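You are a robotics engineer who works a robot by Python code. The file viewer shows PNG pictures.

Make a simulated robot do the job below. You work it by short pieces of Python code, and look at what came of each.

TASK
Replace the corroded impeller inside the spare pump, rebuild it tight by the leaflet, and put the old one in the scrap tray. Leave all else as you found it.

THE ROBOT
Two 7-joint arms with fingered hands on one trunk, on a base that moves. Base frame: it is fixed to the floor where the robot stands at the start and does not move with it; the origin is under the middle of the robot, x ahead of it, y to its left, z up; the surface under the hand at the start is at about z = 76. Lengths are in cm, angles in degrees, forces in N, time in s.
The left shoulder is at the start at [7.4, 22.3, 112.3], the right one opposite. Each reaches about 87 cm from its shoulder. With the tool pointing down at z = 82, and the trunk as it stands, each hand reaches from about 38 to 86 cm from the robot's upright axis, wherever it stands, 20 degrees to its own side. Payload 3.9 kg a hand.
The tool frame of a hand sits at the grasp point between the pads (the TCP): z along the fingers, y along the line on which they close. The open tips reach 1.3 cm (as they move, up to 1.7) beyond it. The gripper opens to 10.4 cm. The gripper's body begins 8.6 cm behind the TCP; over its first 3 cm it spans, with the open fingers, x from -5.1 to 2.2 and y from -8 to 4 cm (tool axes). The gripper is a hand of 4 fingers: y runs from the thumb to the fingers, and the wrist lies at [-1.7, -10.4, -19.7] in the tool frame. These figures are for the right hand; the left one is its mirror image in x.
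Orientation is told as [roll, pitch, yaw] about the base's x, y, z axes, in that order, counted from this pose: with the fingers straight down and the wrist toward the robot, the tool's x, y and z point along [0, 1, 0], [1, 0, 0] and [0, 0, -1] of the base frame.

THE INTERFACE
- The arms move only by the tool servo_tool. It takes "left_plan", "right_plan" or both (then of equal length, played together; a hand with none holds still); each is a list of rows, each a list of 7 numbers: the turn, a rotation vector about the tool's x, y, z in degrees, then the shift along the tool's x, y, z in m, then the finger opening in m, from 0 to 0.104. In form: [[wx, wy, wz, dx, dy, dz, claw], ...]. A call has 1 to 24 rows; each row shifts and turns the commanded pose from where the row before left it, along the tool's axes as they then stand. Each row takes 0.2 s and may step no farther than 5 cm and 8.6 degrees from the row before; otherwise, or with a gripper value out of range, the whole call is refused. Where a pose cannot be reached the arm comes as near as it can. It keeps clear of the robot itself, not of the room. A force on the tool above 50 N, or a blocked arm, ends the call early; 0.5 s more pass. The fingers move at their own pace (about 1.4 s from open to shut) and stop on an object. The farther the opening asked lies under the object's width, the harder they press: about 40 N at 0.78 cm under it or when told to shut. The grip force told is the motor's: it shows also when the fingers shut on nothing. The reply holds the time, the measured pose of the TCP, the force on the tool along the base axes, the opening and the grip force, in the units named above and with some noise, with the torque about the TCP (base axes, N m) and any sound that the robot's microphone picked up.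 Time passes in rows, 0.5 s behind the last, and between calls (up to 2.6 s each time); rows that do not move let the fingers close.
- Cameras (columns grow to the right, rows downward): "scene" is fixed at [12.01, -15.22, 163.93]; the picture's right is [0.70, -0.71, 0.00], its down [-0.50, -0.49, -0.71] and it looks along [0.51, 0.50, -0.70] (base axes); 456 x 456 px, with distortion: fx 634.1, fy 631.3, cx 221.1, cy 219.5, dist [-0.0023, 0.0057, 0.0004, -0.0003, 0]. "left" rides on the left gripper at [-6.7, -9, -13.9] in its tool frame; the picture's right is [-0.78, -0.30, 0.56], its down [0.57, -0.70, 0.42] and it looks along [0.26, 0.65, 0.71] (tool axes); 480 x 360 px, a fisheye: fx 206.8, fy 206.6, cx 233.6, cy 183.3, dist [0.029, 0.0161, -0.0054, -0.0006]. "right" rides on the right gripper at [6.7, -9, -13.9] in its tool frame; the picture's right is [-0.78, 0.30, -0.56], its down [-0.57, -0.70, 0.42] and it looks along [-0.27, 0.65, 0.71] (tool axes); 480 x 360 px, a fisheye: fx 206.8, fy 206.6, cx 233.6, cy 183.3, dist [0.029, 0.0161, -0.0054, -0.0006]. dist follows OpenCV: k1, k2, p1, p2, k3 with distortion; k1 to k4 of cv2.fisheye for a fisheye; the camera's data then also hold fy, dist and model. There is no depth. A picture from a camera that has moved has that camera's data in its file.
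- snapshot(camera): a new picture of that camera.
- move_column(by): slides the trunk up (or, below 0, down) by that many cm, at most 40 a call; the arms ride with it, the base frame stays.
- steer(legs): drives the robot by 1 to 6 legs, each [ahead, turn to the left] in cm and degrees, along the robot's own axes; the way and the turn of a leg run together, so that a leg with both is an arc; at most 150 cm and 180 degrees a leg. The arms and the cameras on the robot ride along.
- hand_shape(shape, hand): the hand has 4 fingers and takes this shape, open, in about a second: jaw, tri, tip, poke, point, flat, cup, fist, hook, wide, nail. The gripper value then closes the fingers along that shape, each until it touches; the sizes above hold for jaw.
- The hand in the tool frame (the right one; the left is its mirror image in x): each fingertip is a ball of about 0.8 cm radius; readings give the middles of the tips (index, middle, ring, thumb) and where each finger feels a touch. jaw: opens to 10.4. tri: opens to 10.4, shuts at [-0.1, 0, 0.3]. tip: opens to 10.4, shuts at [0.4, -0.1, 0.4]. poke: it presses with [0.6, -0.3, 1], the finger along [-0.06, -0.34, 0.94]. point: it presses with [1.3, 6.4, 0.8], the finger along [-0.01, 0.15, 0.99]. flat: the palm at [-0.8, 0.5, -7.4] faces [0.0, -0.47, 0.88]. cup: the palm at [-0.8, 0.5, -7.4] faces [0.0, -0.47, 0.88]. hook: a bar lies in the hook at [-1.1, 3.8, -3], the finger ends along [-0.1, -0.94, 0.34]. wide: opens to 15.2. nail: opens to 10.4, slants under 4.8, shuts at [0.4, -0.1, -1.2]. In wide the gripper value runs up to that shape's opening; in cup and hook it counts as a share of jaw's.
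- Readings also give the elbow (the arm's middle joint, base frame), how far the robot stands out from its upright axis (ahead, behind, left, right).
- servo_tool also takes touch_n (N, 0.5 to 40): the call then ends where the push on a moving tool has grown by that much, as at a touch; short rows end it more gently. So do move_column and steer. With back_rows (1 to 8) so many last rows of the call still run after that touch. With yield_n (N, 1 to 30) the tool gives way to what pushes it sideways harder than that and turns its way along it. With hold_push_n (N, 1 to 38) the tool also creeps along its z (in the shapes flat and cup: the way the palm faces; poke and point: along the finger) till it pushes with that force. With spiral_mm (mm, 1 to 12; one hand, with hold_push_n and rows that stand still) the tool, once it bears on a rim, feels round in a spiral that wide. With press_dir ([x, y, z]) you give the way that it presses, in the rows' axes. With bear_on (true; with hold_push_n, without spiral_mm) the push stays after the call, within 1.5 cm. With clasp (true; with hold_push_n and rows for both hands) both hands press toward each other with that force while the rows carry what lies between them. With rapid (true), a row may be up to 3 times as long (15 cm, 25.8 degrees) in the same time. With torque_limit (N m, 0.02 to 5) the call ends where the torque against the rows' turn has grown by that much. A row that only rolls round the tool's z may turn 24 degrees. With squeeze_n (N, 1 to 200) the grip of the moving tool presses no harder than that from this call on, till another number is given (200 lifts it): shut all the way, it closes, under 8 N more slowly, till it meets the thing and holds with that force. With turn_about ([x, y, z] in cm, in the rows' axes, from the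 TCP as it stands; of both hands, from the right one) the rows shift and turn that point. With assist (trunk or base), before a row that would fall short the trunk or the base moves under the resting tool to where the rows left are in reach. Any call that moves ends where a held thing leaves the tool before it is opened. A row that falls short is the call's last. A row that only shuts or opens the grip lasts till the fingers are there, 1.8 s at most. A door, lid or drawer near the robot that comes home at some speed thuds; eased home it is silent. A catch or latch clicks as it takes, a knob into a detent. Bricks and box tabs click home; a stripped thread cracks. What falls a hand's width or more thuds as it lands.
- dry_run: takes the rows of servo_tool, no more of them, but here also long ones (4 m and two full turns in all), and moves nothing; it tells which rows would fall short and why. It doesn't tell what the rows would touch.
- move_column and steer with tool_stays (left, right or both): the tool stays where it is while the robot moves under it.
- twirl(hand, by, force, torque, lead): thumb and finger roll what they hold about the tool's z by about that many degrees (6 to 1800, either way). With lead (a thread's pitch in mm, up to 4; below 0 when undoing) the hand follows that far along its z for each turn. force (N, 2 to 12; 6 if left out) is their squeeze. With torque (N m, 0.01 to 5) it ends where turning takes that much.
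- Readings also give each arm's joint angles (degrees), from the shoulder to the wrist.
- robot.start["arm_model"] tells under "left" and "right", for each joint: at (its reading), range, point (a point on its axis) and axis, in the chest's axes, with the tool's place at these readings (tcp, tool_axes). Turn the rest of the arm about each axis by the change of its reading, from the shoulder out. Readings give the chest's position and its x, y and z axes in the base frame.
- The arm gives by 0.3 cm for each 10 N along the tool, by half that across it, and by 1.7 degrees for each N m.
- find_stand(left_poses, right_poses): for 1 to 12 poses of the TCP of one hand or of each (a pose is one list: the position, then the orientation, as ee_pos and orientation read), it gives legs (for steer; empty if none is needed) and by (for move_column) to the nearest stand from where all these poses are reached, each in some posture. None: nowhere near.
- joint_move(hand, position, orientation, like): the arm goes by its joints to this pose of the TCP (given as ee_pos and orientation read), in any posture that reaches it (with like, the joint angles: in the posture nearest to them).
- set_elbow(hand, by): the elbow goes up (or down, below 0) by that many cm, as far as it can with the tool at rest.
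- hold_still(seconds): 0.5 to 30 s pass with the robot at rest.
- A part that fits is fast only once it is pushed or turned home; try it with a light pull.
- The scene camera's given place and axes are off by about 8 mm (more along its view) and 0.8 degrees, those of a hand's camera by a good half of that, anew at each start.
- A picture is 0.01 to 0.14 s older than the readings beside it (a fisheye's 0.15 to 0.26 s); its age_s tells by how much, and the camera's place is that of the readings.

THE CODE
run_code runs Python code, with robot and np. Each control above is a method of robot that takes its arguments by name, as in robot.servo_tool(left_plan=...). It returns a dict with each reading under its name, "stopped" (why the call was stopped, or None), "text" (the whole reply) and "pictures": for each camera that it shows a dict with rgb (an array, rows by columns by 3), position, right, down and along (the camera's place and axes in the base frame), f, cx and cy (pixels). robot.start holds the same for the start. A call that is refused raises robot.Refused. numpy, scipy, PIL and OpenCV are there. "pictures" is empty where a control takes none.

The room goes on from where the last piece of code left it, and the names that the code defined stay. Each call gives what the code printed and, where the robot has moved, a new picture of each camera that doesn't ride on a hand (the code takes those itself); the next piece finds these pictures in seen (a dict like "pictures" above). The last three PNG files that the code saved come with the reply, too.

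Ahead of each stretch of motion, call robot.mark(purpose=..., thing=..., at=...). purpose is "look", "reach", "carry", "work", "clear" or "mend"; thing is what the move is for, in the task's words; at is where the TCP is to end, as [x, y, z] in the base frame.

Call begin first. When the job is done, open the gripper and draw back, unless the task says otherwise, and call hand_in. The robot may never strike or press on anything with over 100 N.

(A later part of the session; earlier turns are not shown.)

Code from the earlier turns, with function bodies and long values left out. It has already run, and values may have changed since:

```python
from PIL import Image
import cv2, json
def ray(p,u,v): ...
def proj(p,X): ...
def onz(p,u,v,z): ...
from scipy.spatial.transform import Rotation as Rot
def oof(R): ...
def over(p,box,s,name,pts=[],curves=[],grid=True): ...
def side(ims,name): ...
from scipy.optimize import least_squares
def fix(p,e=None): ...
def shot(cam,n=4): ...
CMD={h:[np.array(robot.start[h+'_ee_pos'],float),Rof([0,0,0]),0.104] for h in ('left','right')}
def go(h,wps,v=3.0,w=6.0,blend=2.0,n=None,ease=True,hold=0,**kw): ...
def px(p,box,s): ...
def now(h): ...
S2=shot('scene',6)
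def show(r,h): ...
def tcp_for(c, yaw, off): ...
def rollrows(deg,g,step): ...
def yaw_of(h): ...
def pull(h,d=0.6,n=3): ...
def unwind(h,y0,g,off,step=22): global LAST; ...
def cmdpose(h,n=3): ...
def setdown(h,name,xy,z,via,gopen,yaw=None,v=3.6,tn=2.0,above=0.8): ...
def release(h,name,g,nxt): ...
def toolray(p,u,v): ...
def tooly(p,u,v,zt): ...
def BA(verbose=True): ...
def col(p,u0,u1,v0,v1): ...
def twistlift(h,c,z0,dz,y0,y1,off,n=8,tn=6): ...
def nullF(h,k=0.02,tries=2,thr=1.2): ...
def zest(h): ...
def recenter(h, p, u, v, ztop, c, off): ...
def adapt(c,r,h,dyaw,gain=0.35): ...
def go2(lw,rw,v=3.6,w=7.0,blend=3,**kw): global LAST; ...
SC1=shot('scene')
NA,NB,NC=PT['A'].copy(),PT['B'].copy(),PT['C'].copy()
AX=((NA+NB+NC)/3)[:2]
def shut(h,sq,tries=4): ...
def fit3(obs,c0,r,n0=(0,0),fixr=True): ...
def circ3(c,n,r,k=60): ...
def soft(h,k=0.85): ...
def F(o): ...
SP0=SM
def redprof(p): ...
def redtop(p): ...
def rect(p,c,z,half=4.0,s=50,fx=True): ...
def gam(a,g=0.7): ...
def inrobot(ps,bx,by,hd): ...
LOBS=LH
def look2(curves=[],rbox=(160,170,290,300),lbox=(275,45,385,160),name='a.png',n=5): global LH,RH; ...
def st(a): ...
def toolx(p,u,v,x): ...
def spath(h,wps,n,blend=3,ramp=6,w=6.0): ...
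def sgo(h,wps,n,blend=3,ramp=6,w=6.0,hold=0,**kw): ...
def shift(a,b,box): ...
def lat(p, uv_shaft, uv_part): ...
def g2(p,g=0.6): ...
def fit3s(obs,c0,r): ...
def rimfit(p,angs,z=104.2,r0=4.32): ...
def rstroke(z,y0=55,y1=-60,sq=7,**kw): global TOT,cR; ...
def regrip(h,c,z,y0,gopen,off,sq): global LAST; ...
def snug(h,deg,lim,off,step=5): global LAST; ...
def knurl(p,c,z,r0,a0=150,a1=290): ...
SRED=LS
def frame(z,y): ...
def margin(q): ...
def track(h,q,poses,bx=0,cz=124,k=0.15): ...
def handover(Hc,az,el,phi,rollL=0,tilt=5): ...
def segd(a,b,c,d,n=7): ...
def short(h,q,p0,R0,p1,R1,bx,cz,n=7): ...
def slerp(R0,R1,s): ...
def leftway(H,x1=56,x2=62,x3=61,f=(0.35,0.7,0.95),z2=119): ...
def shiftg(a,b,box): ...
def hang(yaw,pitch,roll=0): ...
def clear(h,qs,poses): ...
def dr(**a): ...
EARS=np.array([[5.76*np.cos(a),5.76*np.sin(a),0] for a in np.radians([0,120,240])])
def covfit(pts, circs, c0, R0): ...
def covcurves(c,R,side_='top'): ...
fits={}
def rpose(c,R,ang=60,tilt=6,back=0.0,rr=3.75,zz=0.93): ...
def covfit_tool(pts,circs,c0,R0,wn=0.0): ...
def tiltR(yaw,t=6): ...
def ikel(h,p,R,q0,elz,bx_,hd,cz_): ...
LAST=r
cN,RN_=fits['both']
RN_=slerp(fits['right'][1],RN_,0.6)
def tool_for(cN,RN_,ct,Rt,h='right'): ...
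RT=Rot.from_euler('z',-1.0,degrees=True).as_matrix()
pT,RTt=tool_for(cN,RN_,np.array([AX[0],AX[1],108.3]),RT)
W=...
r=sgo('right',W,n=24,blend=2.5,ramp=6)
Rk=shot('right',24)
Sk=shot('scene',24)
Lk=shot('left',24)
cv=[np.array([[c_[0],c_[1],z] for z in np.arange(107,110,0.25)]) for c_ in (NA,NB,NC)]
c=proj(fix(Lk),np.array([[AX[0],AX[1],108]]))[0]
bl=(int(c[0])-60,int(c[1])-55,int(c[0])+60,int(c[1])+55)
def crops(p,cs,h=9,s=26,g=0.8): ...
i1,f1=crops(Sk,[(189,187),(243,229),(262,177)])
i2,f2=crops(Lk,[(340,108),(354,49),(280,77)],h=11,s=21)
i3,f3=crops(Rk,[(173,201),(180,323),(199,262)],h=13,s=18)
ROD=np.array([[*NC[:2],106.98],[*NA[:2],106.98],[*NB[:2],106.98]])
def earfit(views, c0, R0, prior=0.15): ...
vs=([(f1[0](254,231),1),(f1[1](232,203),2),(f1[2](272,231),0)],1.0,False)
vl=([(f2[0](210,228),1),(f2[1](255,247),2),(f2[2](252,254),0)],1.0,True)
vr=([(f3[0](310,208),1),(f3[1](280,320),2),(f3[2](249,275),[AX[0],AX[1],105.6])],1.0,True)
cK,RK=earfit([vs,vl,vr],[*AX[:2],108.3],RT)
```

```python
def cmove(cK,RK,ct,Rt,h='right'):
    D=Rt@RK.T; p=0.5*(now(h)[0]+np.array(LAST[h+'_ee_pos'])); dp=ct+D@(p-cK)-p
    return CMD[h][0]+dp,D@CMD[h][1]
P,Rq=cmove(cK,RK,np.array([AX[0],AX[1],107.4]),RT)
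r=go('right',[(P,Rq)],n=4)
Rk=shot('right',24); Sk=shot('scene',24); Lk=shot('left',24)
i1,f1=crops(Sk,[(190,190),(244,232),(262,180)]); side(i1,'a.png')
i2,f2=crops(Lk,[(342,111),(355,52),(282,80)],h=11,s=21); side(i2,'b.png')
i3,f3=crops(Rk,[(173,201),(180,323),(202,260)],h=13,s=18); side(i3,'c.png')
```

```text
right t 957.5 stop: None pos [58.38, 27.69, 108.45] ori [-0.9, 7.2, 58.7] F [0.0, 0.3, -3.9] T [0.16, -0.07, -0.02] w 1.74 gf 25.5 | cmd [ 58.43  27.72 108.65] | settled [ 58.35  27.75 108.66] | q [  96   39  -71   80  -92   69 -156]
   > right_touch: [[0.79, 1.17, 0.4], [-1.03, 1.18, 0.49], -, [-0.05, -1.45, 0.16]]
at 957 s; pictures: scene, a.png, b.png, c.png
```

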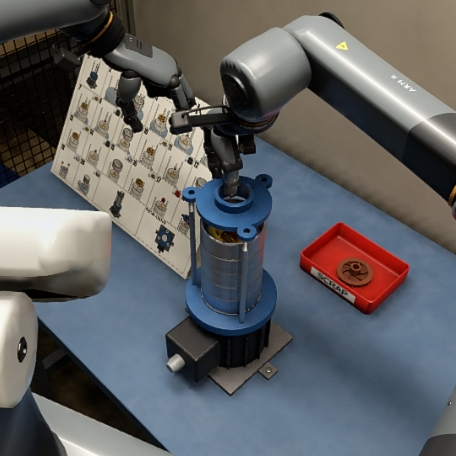

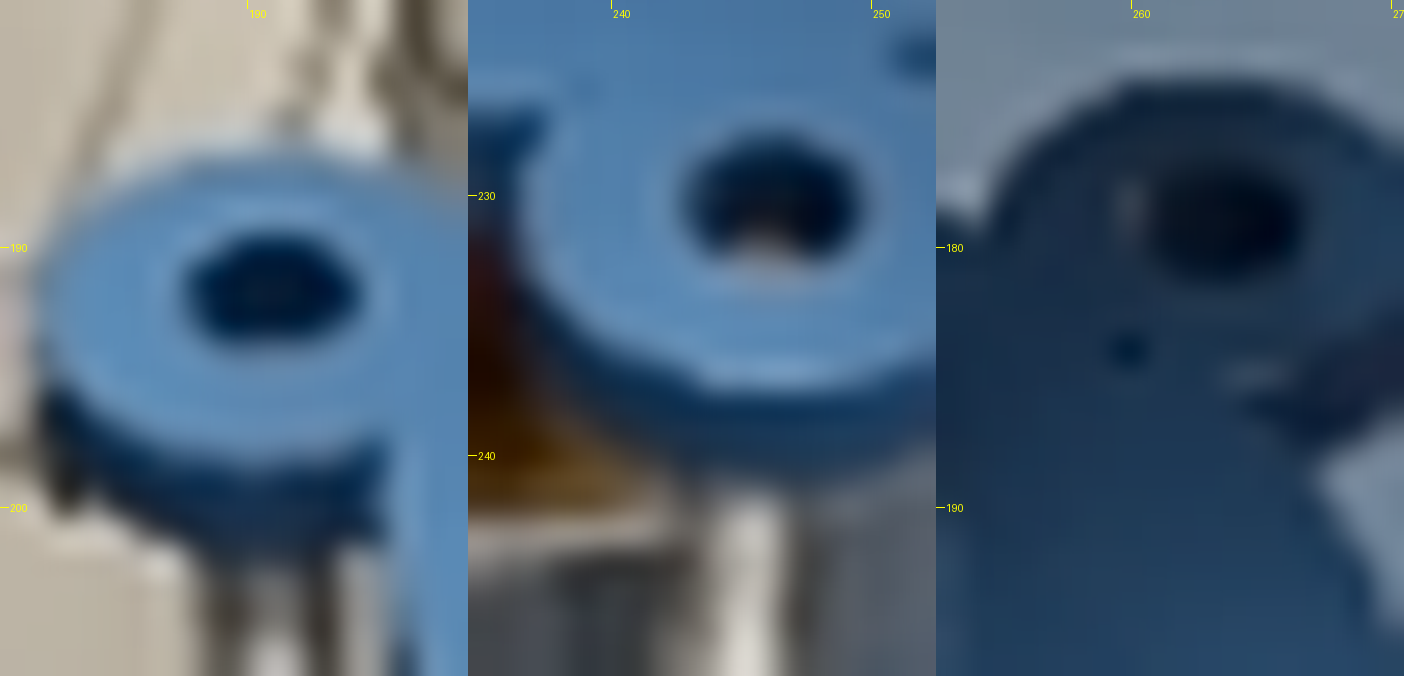

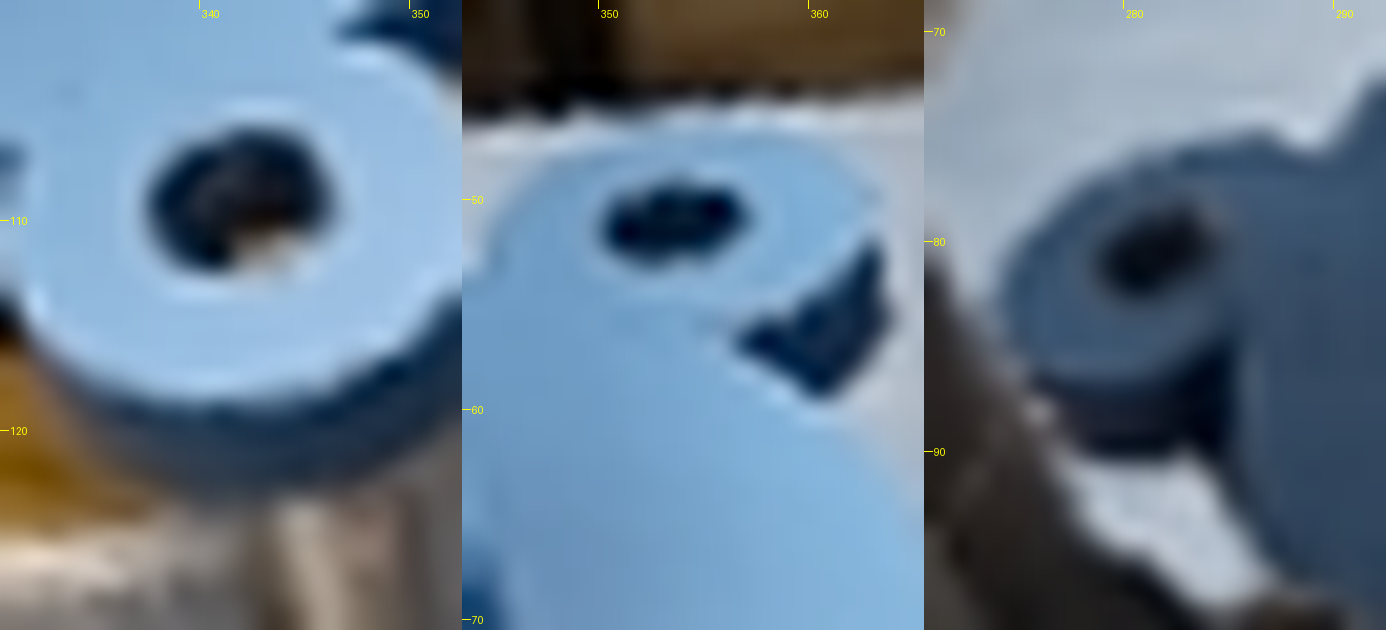

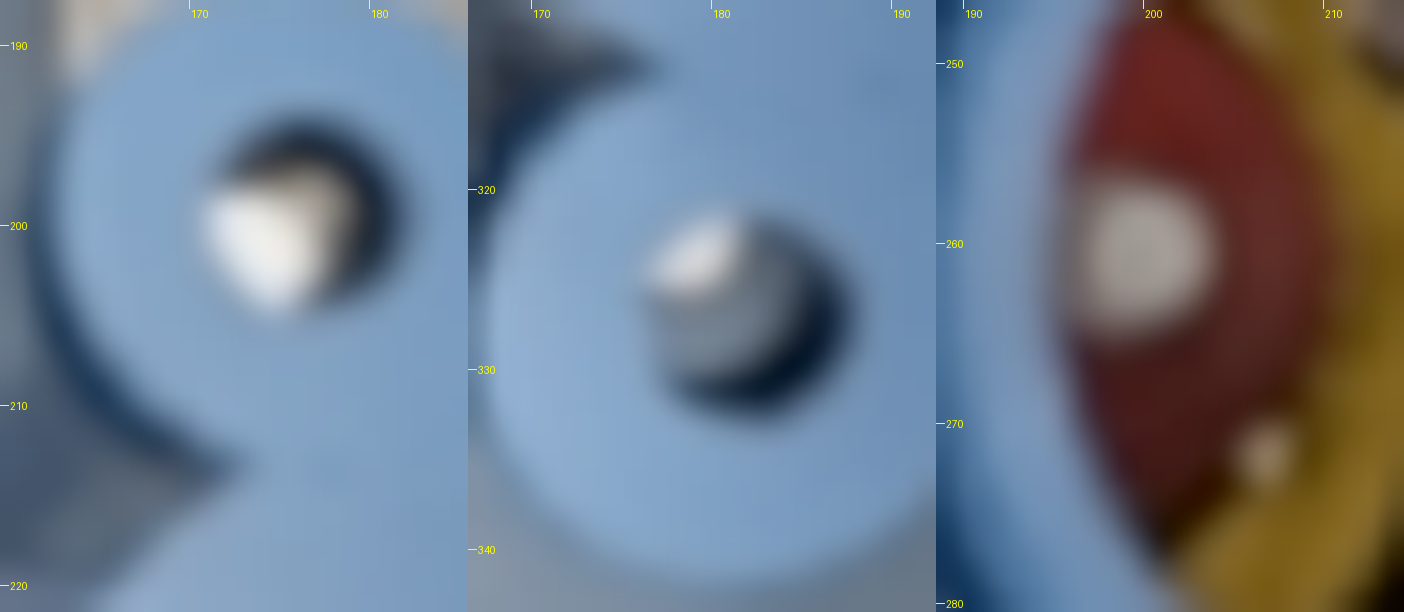

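```python
vs=([(f1[0](273,293),1),(f1[1](773-468,208),2),(f1[2](1222-936,220),0)],1.0,False)
vl=([(f2[0](238,200),1),(f2[1](675-462,222),2),(f2[2](1158-924,250),0)],1.0,True)
vr=([(f3[0](308,210),1),(f3[1](750-468,319),2),(f3[2](1150-936,256),[AX[0],AX[1],105.6])],1.0,True)
earfit([vs,vl],[*AX[:2],107.3],RT)
cK,RK=earfit([vs,vl,vr],[*AX[:2],107.3],RT)
# rod tops as the right camera sees them through the holes (edge arcs give the centres)
oR_=np.array(fix(Rk)['position'])
for nm,hole,rod in (('A',f3[0](308,210),f3[0](248,258)),('B',f3[1](282,319),f3[1](196,222))):
    for zt in (107.9,108.05):
        print(nm,zt,'hole - rod',np.round(onz(fix(Rk),*hole[1:],zt)[:2]-onz(fix(Rk),*rod[1:],106.98)[:2],2))
# rods in the bare scene picture
i0,f0=crops(SRED,[(190,196),(244,234),(262,183)],h=7,s=32); side(i0,'a.png')
```

```text
centre [ 56.51  24.52 107.51] tilt [-0.2  0.1] yaw -0.87 shifts [ 0.   -0.13 -0.03] max res 0.03
  ear - rod (C,A,B) [[-0.02, -0.15, 0.54], [-0.02, -0.16, 0.51], [0.0, -0.16, 0.53]]
centre [ 56.53  24.56 107.46] tilt [-0.2  0.1] yaw -0.83 shifts [ 0.02 -0.09 -0.07  0.1  -0.02 -0.21] max res 0.04
  ear - rod (C,A,B) [[-0.0, -0.11, 0.5], [-0.01, -0.12, 0.46], [0.02, -0.12, 0.48]]
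A 107.9 hole - rod [ 0.02 -0.01]
A 108.05 hole - rod [-0.02 -0.05]
B 107.9 hole - rod [ 0.08 -0.21]
B 108.05 hole - rod [ 0.03 -0.15]
at 957 s; pictures: a.png
```

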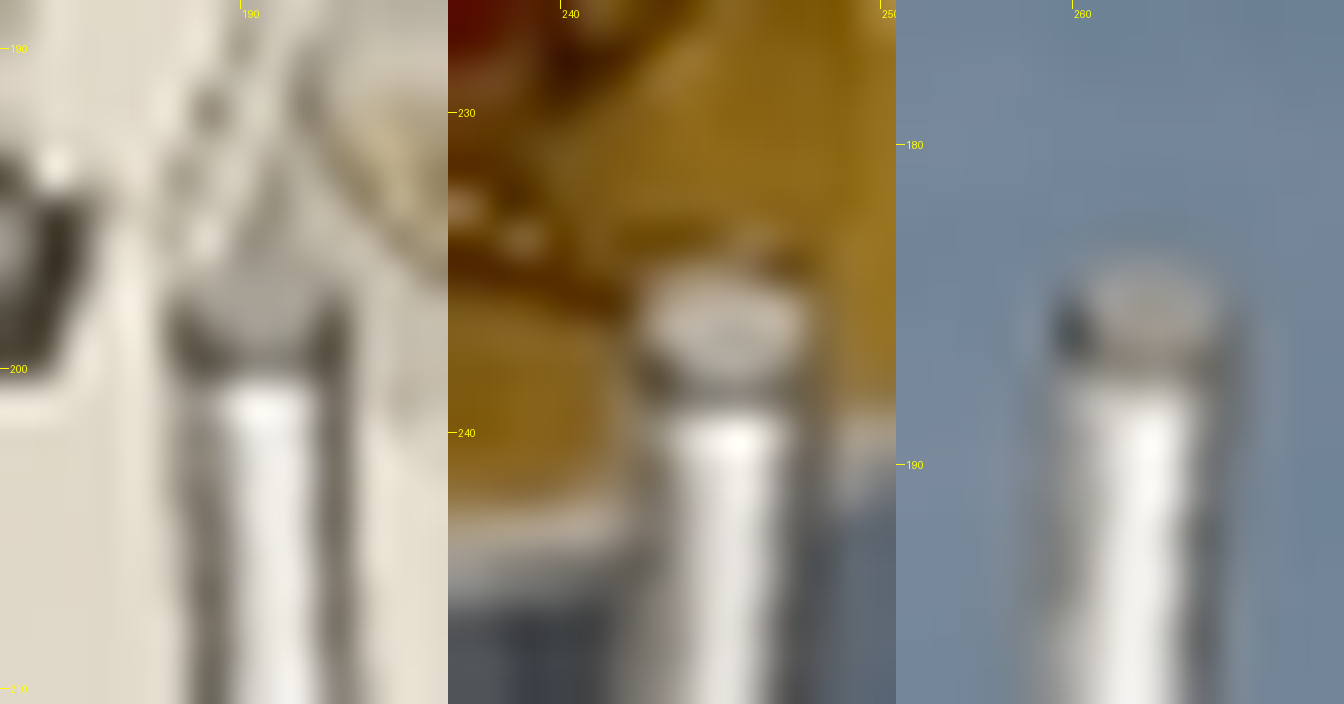

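```python
P=CMD['right'][0]+[0,0.10,0]
r=go('right',[(P+[0,0,-0.12],),(P+[0,0,-2.6],)],v=0.17,blend=0.05,ease=False,touch_n=2.5)
Rk=shot('right',12); Sk=shot('scene',12); Lk=shot('left',12)
side([over(fix(g2(Rk,0.8)),(142,178,272,350),4.2,None),over(fix(g2(Sk,0.8)),(175,165,285,265),7,None),over(fix(g2(Lk,0.8)),(265,35,385,145),6,None)],'a.png')
```

```text
right t 961.4 stop: stopped in row 16 (right hand): the force on the tool changed by as much as was asked; the commanded pose now lies on the row's line, as far along as the tool got pos [58.48, 27.82, 106.26] ori [-0.9, 7.2, 58.6] F [-0.9, 0.2, -4.6] T [0.17, -0.05, -0.07] w 1.7 gf 26.5 | cmd [ 58.48  27.82 106.26] | settled [ 58.3   28.06 106.48] | q [  94   38  -72   80  -94   68 -155]
   > right_touch: [[0.84, 1.16, 0.44], [-1.0, 1.24, 0.44], -, [0.02, -1.43, 0.19]]
   > stopped in row 16 (right hand): the force on the tool changed by as much as was asked; the commanded pose now lies on the row's line, as far along as the tool got
at 961 s; pictures: scene
```

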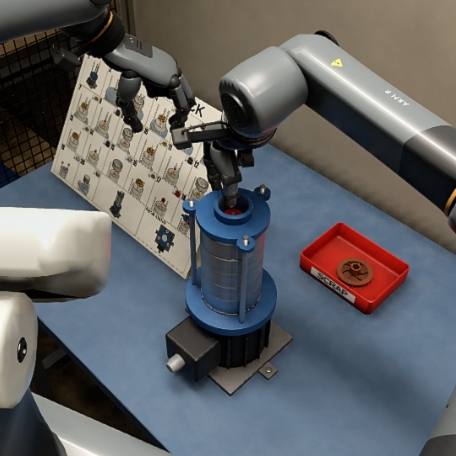

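```python
side([over(fix(g2(Rk,0.8)),(142,178,272,350),4.2,None),over(fix(g2(Sk,0.8)),(175,165,285,265),7,None)],'a.png')
over(fix(g2(Lk,0.8)),(265,35,385,145),8,'b.png')
```

```text
at 961 s; pictures: a.png, b.png
```

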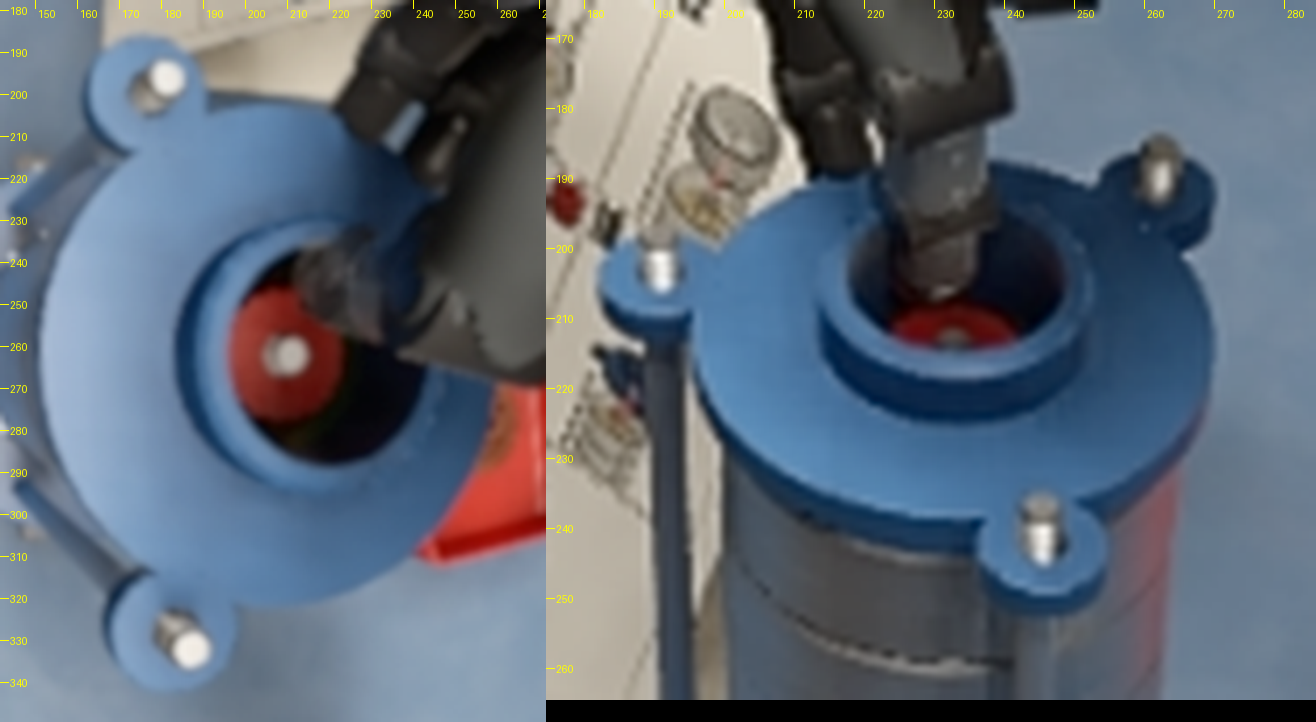

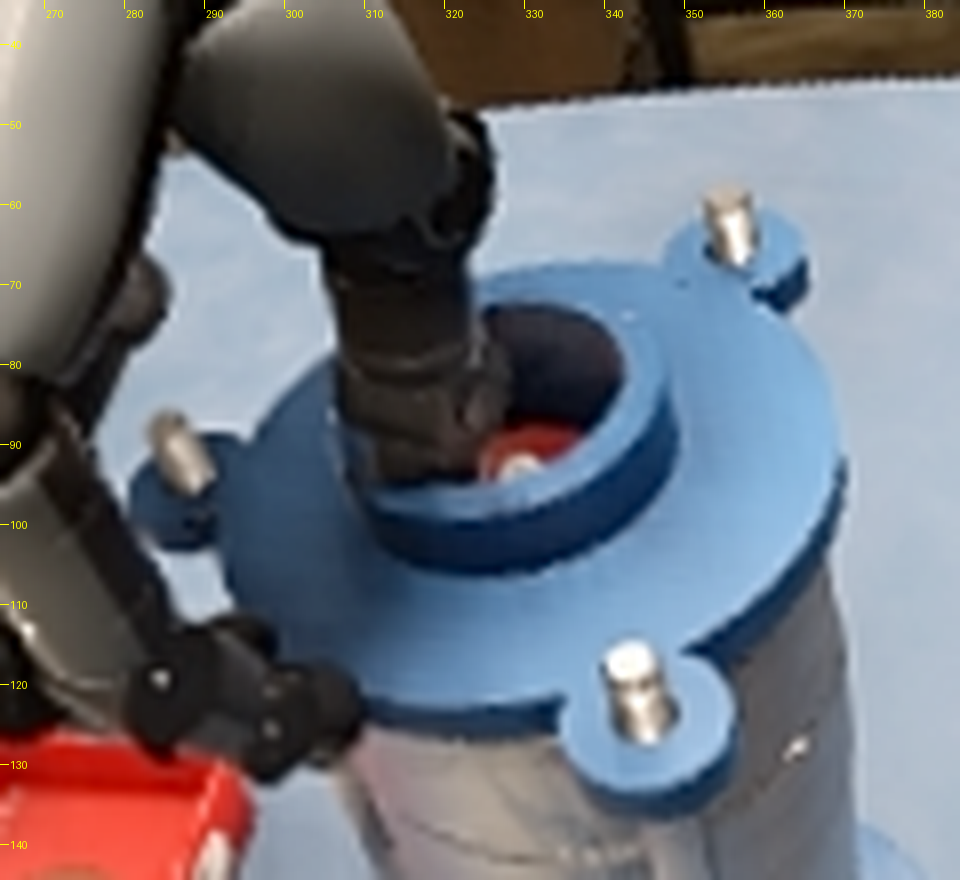

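```python
soft('right',0.5)
P=CMD['right'][0].copy()
r=go('right',[(P+[0,0,-1.1],)],v=0.17,ease=False,touch_n=4.5)
Sk=shot('scene',12); Lk=shot('left',12)
side([over(fix(g2(Sk,0.8)),(175,165,285,265),7,None),over(fix(g2(Lk,0.8)),(265,45,385,155),6.3,None)],'a.png')
```

```text
right t 962.6 stop: stopped in row 3 (right hand): the force on the tool changed by as much as was asked; the commanded pose now lies on the row's line, as far along as the tool got pos [58.43, 27.79, 106.25] ori [-0.9, 7.2, 58.7] F [-0.1, 0.4, -4.5] T [0.11, -0.07, -0.05] w 1.7 gf 25.7 | cmd [ 58.43  27.79 106.25] | settled [ 58.25  28.04 106.47] | q [  94   38  -72   80  -94   68 -155]
   > right_touch: [[0.81, 1.23, 0.39], [-0.92, 1.15, 0.52], -, [-0.06, -1.57, 0.32]]
   > stopped in row 3 (right hand): the force on the tool changed by as much as was asked; the commanded pose now lies on the row's line, as far along as the tool got
at 963 s; pictures: scene, a.png
```

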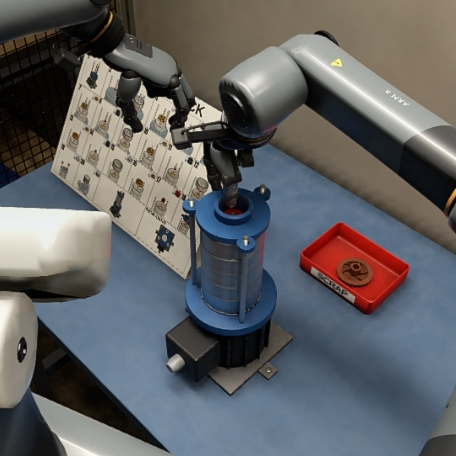

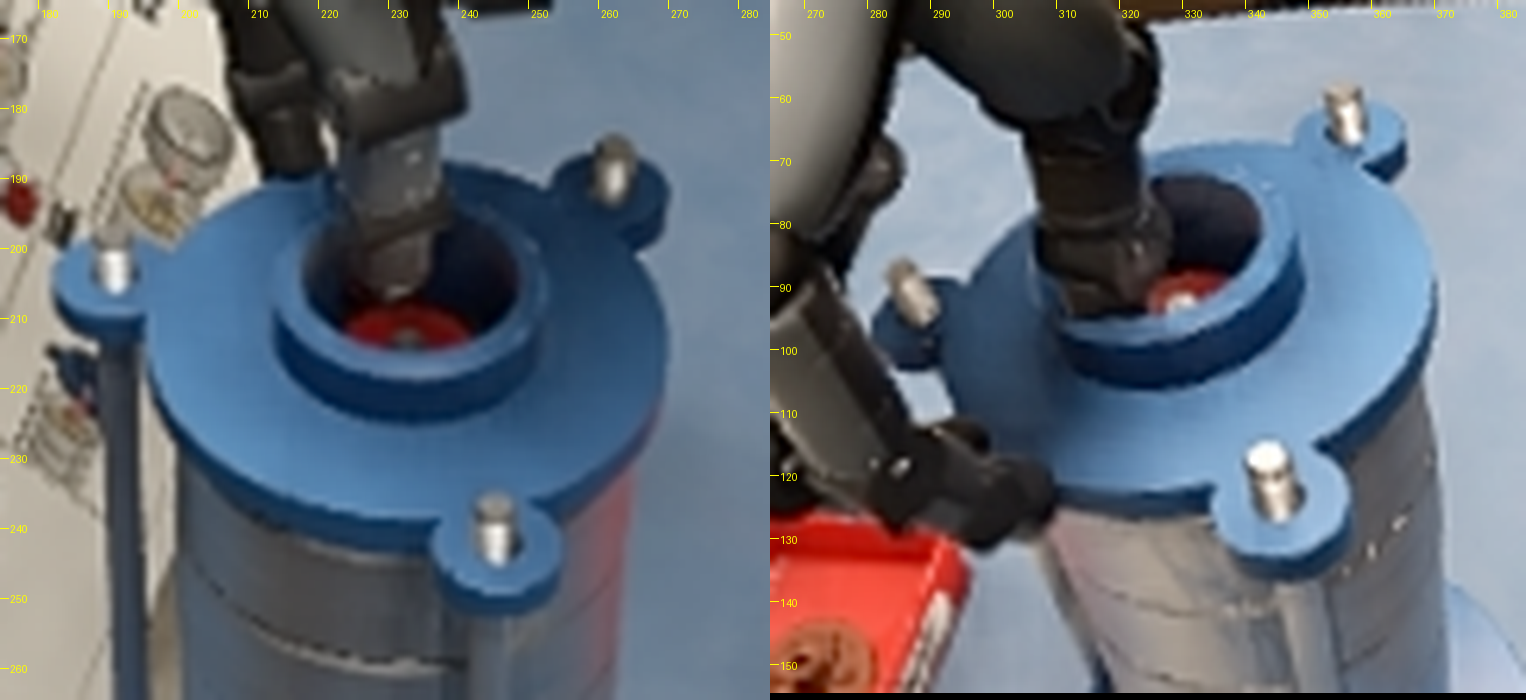

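```python
robot.mark(purpose='clear',thing='cover',at=[58.4,27.8,110.0])
P=CMD['right'][0].copy()
r=go('right',[(P+[0,0,0.1],None,2.7)],n=1,hold=2,squeeze_n=10)
r=go('right',[(P+[0,0,3.6],None,2.7)],v=1.2)
Sk=shot('scene',20); Lk=shot('left',12)
side([over(fix(g2(Sk,0.8)),(175,170,285,270),7,None),over(fix(g2(Lk,0.8)),(265,45,385,155),6.3,None)],'a.png')
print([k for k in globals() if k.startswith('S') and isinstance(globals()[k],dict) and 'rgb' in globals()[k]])
```

```text
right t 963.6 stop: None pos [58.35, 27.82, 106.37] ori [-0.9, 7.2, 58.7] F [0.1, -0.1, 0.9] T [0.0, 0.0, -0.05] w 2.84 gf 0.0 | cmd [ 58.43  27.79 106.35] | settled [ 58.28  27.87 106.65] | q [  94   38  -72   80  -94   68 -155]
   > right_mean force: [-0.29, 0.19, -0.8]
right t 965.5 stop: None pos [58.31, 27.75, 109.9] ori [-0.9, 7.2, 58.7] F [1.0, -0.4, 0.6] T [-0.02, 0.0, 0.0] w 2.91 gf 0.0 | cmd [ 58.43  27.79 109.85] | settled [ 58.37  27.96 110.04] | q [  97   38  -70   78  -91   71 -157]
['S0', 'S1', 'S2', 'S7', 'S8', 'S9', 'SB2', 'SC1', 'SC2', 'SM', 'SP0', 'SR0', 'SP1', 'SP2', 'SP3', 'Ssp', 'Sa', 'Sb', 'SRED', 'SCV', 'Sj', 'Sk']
at 966 s; pictures: scene, a.png
```

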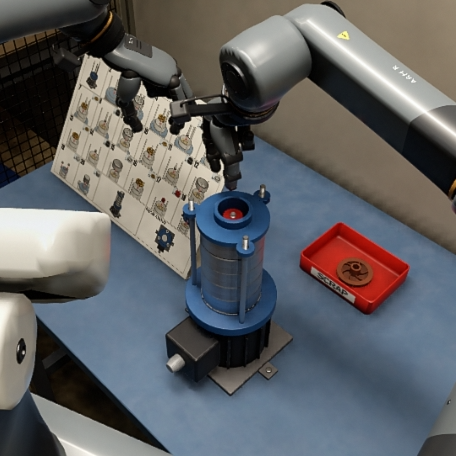

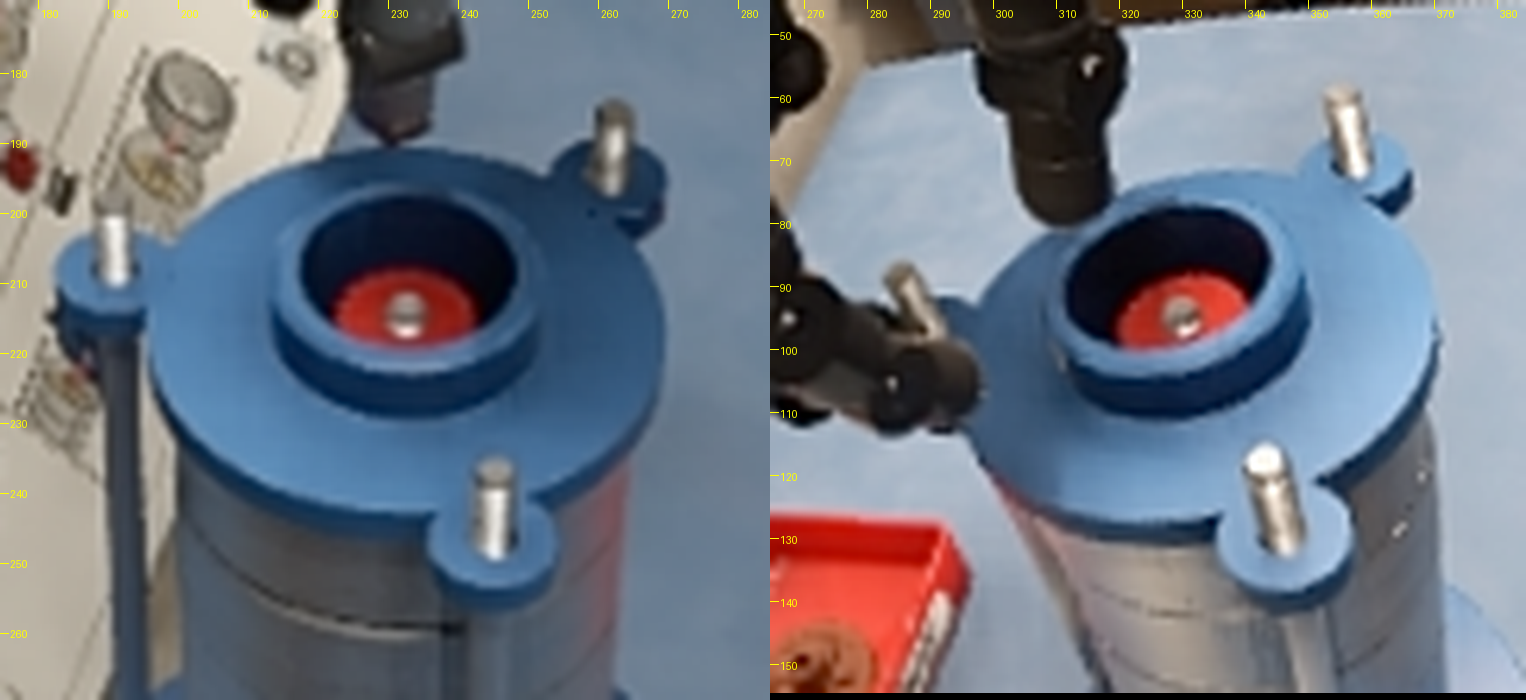

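```python
b=(175,175,285,285)
ims=[over(fix(g2(globals()[k],0.8)),b,3.6,None,grid=False) for k in ('S2','S7','S8','S9','SB2','SC1','SC2','SM')]
Image.fromarray(np.vstack([np.hstack([np.array(i) for i in ims[:4]]),np.hstack([np.array(i) for i in ims[4:]])])).save('a.png')
```

```text
at 966 s; pictures: a.png
```

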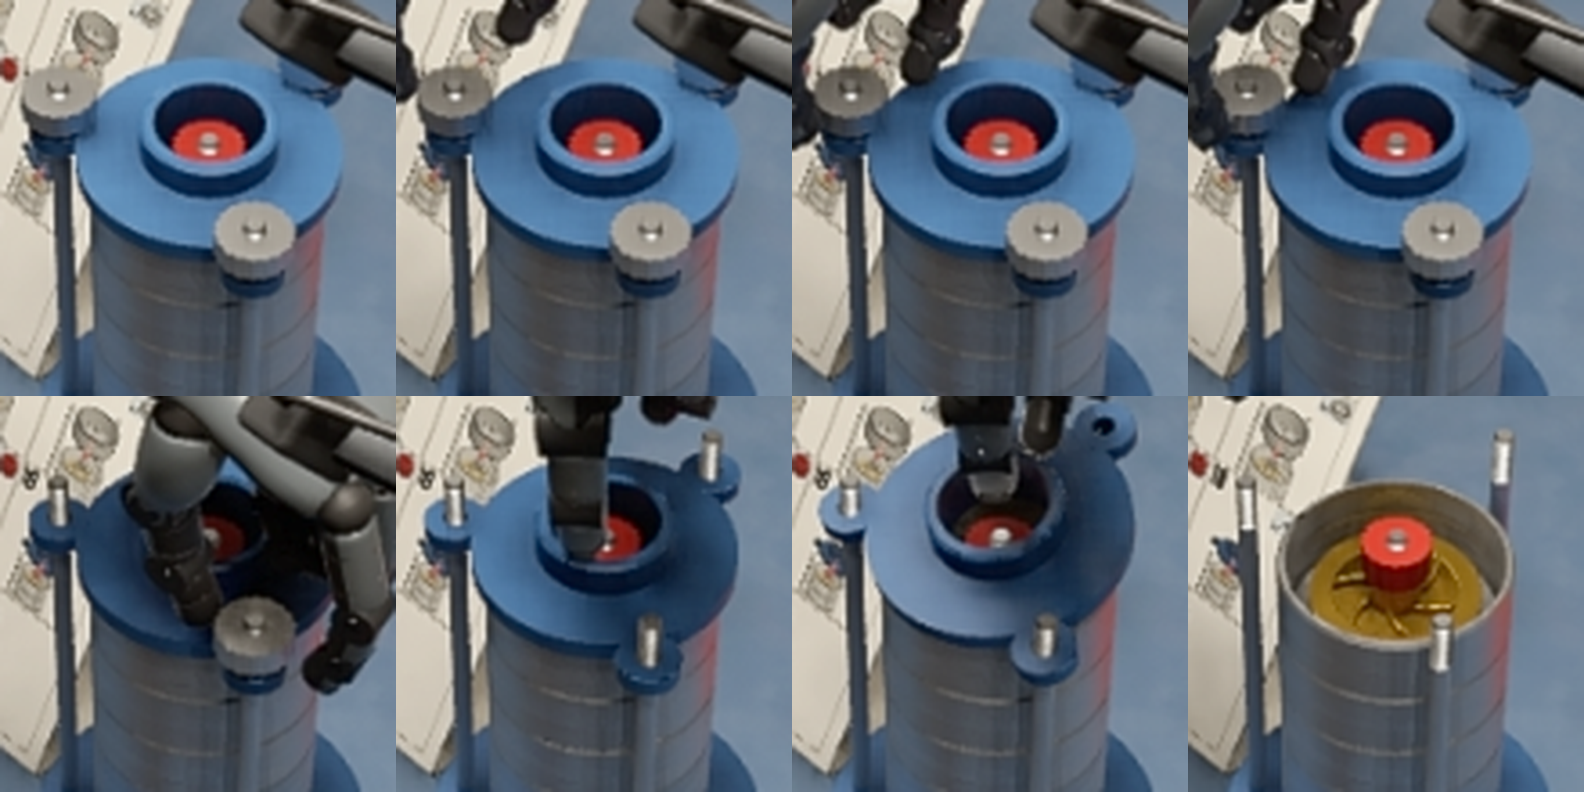

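```python
b=(178,180,278,282)
A=np.array(over(fix(g2(SC1,0.75)),b,7.6,None)); B=np.array(over(fix(g2(Sk,0.75)),b,7.6,None))
Image.fromarray(np.hstack([A,B])).save('a.png')
def prof(p,u0,u1,v0,v1): return p['rgb'][v0:v1,u0:u1].astype(float).mean(1)
for nm,p in (('S2',S2),('SC1',SC1),('now',Sk)):
    a=prof(p,222,230,236,280); print(nm,np.round(a.mean(1)).astype(int).tolist())
for nm,p in (('S2',S2),('SC1',SC1),('now',Sk)):
    print(nm,np.round(shiftg(SC1,p,(180,212,200,222)),2) if nm=='now' else '',np.round(shiftg(S2,p,(200,232,232,250)),2))
Rk=shot('right',16); Lk=shot('left',24)
side([over(fix(g2(Lk,0.9)),(290,100,385,190),8,None),over(fix(g2(Rk,0.8)),(120,205,230,335),5.5,None)],'b.png')
```

```text
S2 [113, 114, 115, 117, 117, 119, 108, 49, 31, 32, 34, 41, 46, 46, 49, 53, 55, 55, 54, 53, 55, 55, 57, 63, 58, 57, 57, 58, 59, 60, 61, 60, 59, 59, 59, 59, 62, 69, 69, 64, 64, 65, 66, 67]
SC1 [61, 62, 64, 65, 66, 67, 69, 43, 27, 28, 28, 35, 43, 44, 45, 49, 52, 53, 53, 51, 53, 53, 60, 70, 57, 55, 56, 57, 58, 59, 59, 58, 57, 58, 58, 58, 62, 78, 73, 60, 61, 62, 62, 63]
now [107, 108, 111, 113, 115, 117, 94, 44, 40, 40, 41, 47, 47, 48, 51, 56, 57, 57, 56, 57, 57, 56, 49, 73, 89, 61, 59, 61, 62, 63, 64, 63, 60, 60, 61, 61, 62, 68, 72, 64, 65, 65, 66, 67]
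S2  [-0.  0.]
SC1  [-2.67 -0.87]
now [-0.15 -0.2 ] [ 0.34 -0.02]
at 966 s; pictures: a.png, b.png
```

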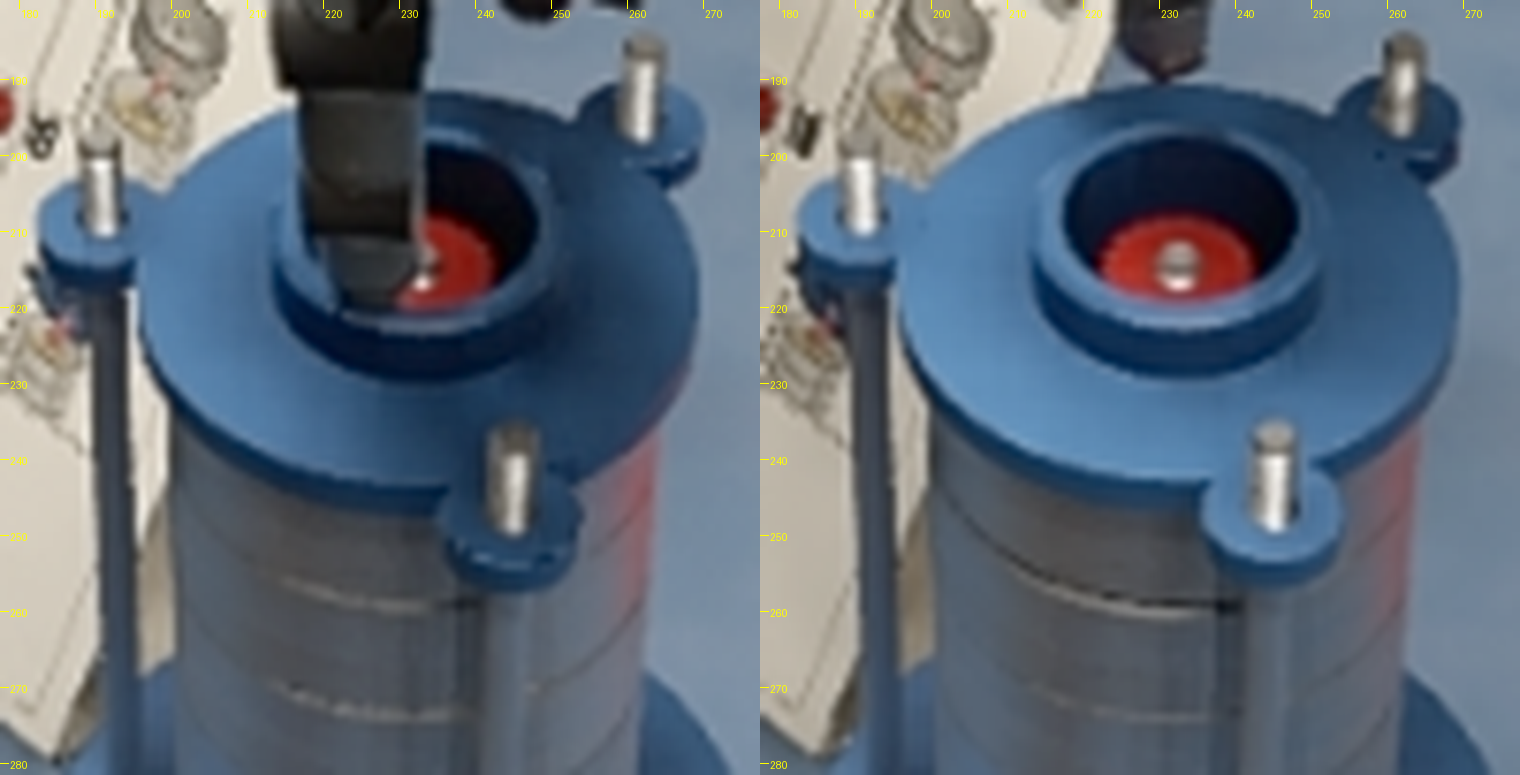

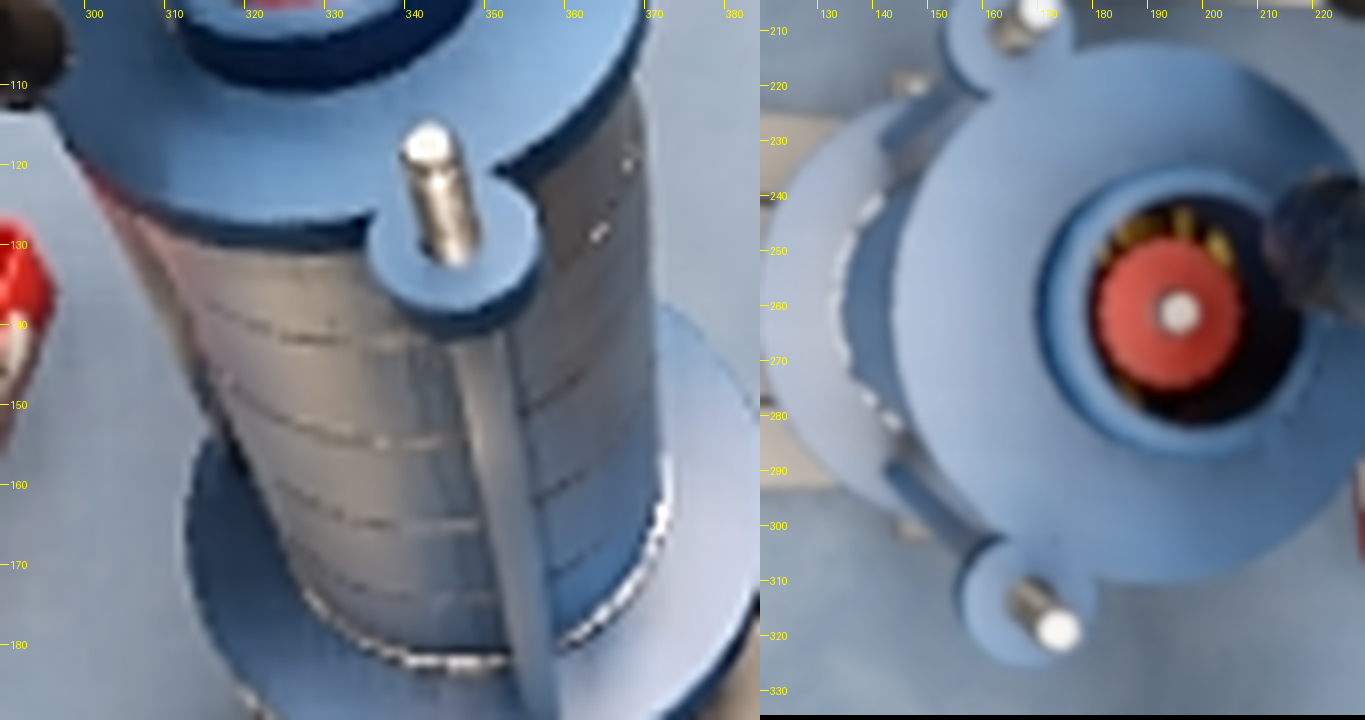

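```python
def silh(p,sgn,zs,r0=4.4):
    q=fix(p); o=np.array(q['position']); d=np.array(AX[:2])-o[:2]; D=np.linalg.norm(d); d/=D; nn=sgn*np.array([-d[1],d[0]])
    ang=np.arcsin(r0/D); rad=np.cos(ang)*nn-np.sin(ang)*d
    img=p['rgb'].astype(np.float32); out=[]
    for z in zs:
        rs=np.linspace(r0-0.6,r0+0.6,61); acc=0
        for dz_ in (-0.3,0,0.3):
            Pw=np.stack([AX[0]+rs*rad[0],AX[1]+rs*rad[1],np.full(61,z+dz_)],1); uv=proj(q,Pw).astype(np.float32)
            acc=acc+cv2.remap(img,uv[None,:,0],uv[None,:,1],cv2.INTER_CUBIC)[0]
        gr=np.linalg.norm(np.gradient(acc,axis=0),axis=1); gr=np.convolve(gr,np.ones(5)/5,'same'); i=np.argmax(gr[8:53])+8; out.append(rs[i]-r0)
    return np.round(out,2),np.round(rad,2)
zs=[102.9,102.2,101.7,100.7,100,99.2,98.7,97.7,97,96.2,95.6,94.7,94]
print(zs)
for nm,p in (('left now',Lk),('left, stage 4 open',LOBS),('scene now',Sk),('scene orig',SC1),('scene SRED',SRED),('scene SP0',SP0)):
    for s in (1,-1): print(nm,s,*silh(p,s,zs))
over(fix(g2(Lk,0.9)),(350,100,380,170),14,'a.png')
```

```text
[102.9, 102.2, 101.7, 100.7, 100, 99.2, 98.7, 97.7, 97, 96.2, 95.6, 94.7, 94]
left now 1 [ 0.44 -0.44 -0.12  0.04  0.04 -0.02  0.44  0.44  0.16  0.12  0.12  0.14
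  0.12] [0.82 0.58]
left now -1 [ 0.2   0.02  0.06  0.12  0.08  0.06  0.04  0.02  0.    0.   -0.02  0.
  0.  ] [-0.98 -0.18]
left, stage 4 open 1 [-0.22 -0.2  -0.16 -0.44 -0.3   0.42  0.42  0.44  0.44  0.38  0.4   0.44
  0.44] [0.81 0.58]
left, stage 4 open -1 [-0.2  -0.22 -0.16 -0.18 -0.36 -0.3   0.18  0.16  0.12  0.16  0.16  0.14
  0.14] [-0.98 -0.19]
scene now 1 [ 0.34  0.08  0.04  0.06  0.06  0.28  0.44  0.06  0.    0.    0.    0.42
 -0.02] [-0.73  0.69]
scene now -1 [0.4  0.16 0.06 0.06 0.08 0.06 0.08 0.1  0.1  0.1  0.1  0.4  0.16] [ 0.62 -0.79]
scene orig 1 [0.38 0.08 0.04 0.04 0.06 0.44 0.44 0.04 0.   0.   0.   0.4  0.08] [-0.73  0.69]
scene orig -1 [0.38 0.12 0.06 0.06 0.06 0.06 0.08 0.1  0.1  0.12 0.1  0.42 0.18] [ 0.62 -0.79]
scene SRED 1 [0.02 0.02 0.04 0.06 0.06 0.16 0.44 0.04 0.   0.   0.   0.4  0.04] [-0.73  0.69]
scene SRED -1 [-0.42 -0.4   0.14  0.08  0.08  0.06  0.08  0.1   0.1   0.1   0.1   0.22
  0.16] [ 0.62 -0.79]
scene SP0 1 [0.04 0.04 0.04 0.04 0.06 0.2  0.44 0.04 0.   0.   0.   0.4  0.04] [-0.73  0.69]
scene SP0 -1 [-0.44  0.06  0.06  0.06  0.06  0.06  0.06  0.1   0.08  0.1   0.1   0.22
  0.16] [ 0.62 -0.79]
at 966 s; pictures: a.png
```

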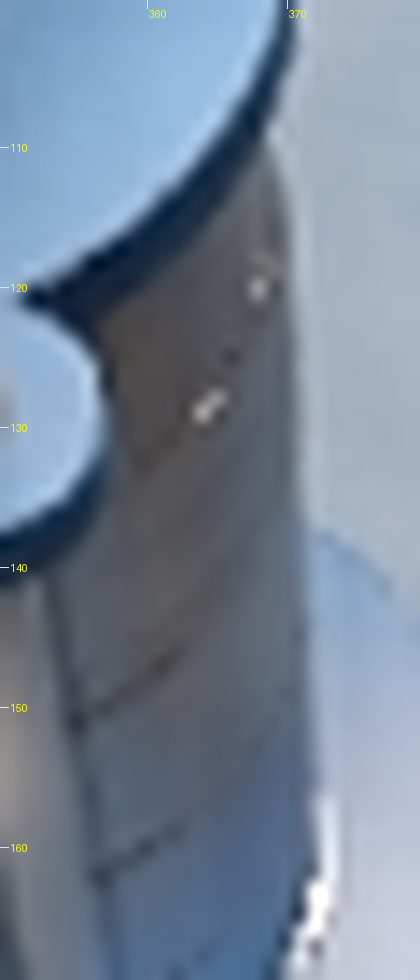

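```python
t=tcp_for(AX,57,(0,-0.1))
robot.mark(purpose='work',thing='press the cover home',at=[float(t[0]),float(t[1]),107.6])
r=go('right',[([t[0],t[1],109.6],57,2.9),([t[0],t[1],108.2],57,2.9)],v=1.5,blend=0.8)
r=go('right',[([t[0],t[1],106.6],57,2.9)],v=0.2,ease=False,touch_n=16)
Sl=shot('scene',20)
b=(178,180,278,282)
Image.fromarray(np.hstack([np.array(over(fix(g2(Sk,0.75)),b,7,None)),np.array(over(fix(g2(Sl,0.75)),b,7,None))])).save('a.png')
for nm,p in (('S2',S2),('before',Sk),('now',Sl)):
    a=prof(p,222,230,238,264); print(nm,np.round(a.mean(1)).astype(int).tolist())
```

```text
right t 967.0 stop: None pos [56.66, 24.71, 108.06] ori [0.0, -0.2, 57.3] F [-0.4, -0.3, 1.0] T [-0.01, 0.07, 0.0] w 3.03 gf 0.0 | cmd [ 56.58  24.76 108.2 ] | settled [ 56.54  24.84 108.32] | q [  93   49  -70   96  -98   63 -146]
right t 969.2 stop: stopped in row 8 (right hand): the force on the tool changed by as much as was asked; the commanded pose now lies on the row's line, as far along as the tool got pos [56.42, 24.76, 107.88] ori [0.1, -0.3, 57.5] F [0.0, 0.4, 3.9] T [-0.02, 0.02, 0.02] w 2.84 gf 5.1 | cmd [ 56.42  24.76 107.88] | settled [ 56.26  24.78 108.08] | q [  92   49  -70   96  -98   63 -146]
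   > right_touch: [[0.32, 2.36, 1.16], -, -, [-0.21, -2.46, 1.15]]
   > stopped in row 8 (right hand): the force on the tool changed by as much as was asked; the commanded pose now lies on the row's line, as far along as the tool got
S2 [115, 117, 117, 119, 108, 49, 31, 32, 34, 41, 46, 46, 49, 53, 55, 55, 54, 53, 55, 55, 57, 63, 58, 57, 57, 58]
before [111, 113, 115, 117, 94, 44, 40, 40, 41, 47, 47, 48, 51, 56, 57, 57, 56, 57, 57, 56, 49, 73, 89, 61, 59, 61]
now [99, 101, 102, 103, 83, 39, 35, 36, 38, 45, 46, 48, 50, 54, 54, 55, 54, 55, 55, 54, 47, 72, 90, 62, 60, 61]
at 969 s; pictures: scene, a.png
```

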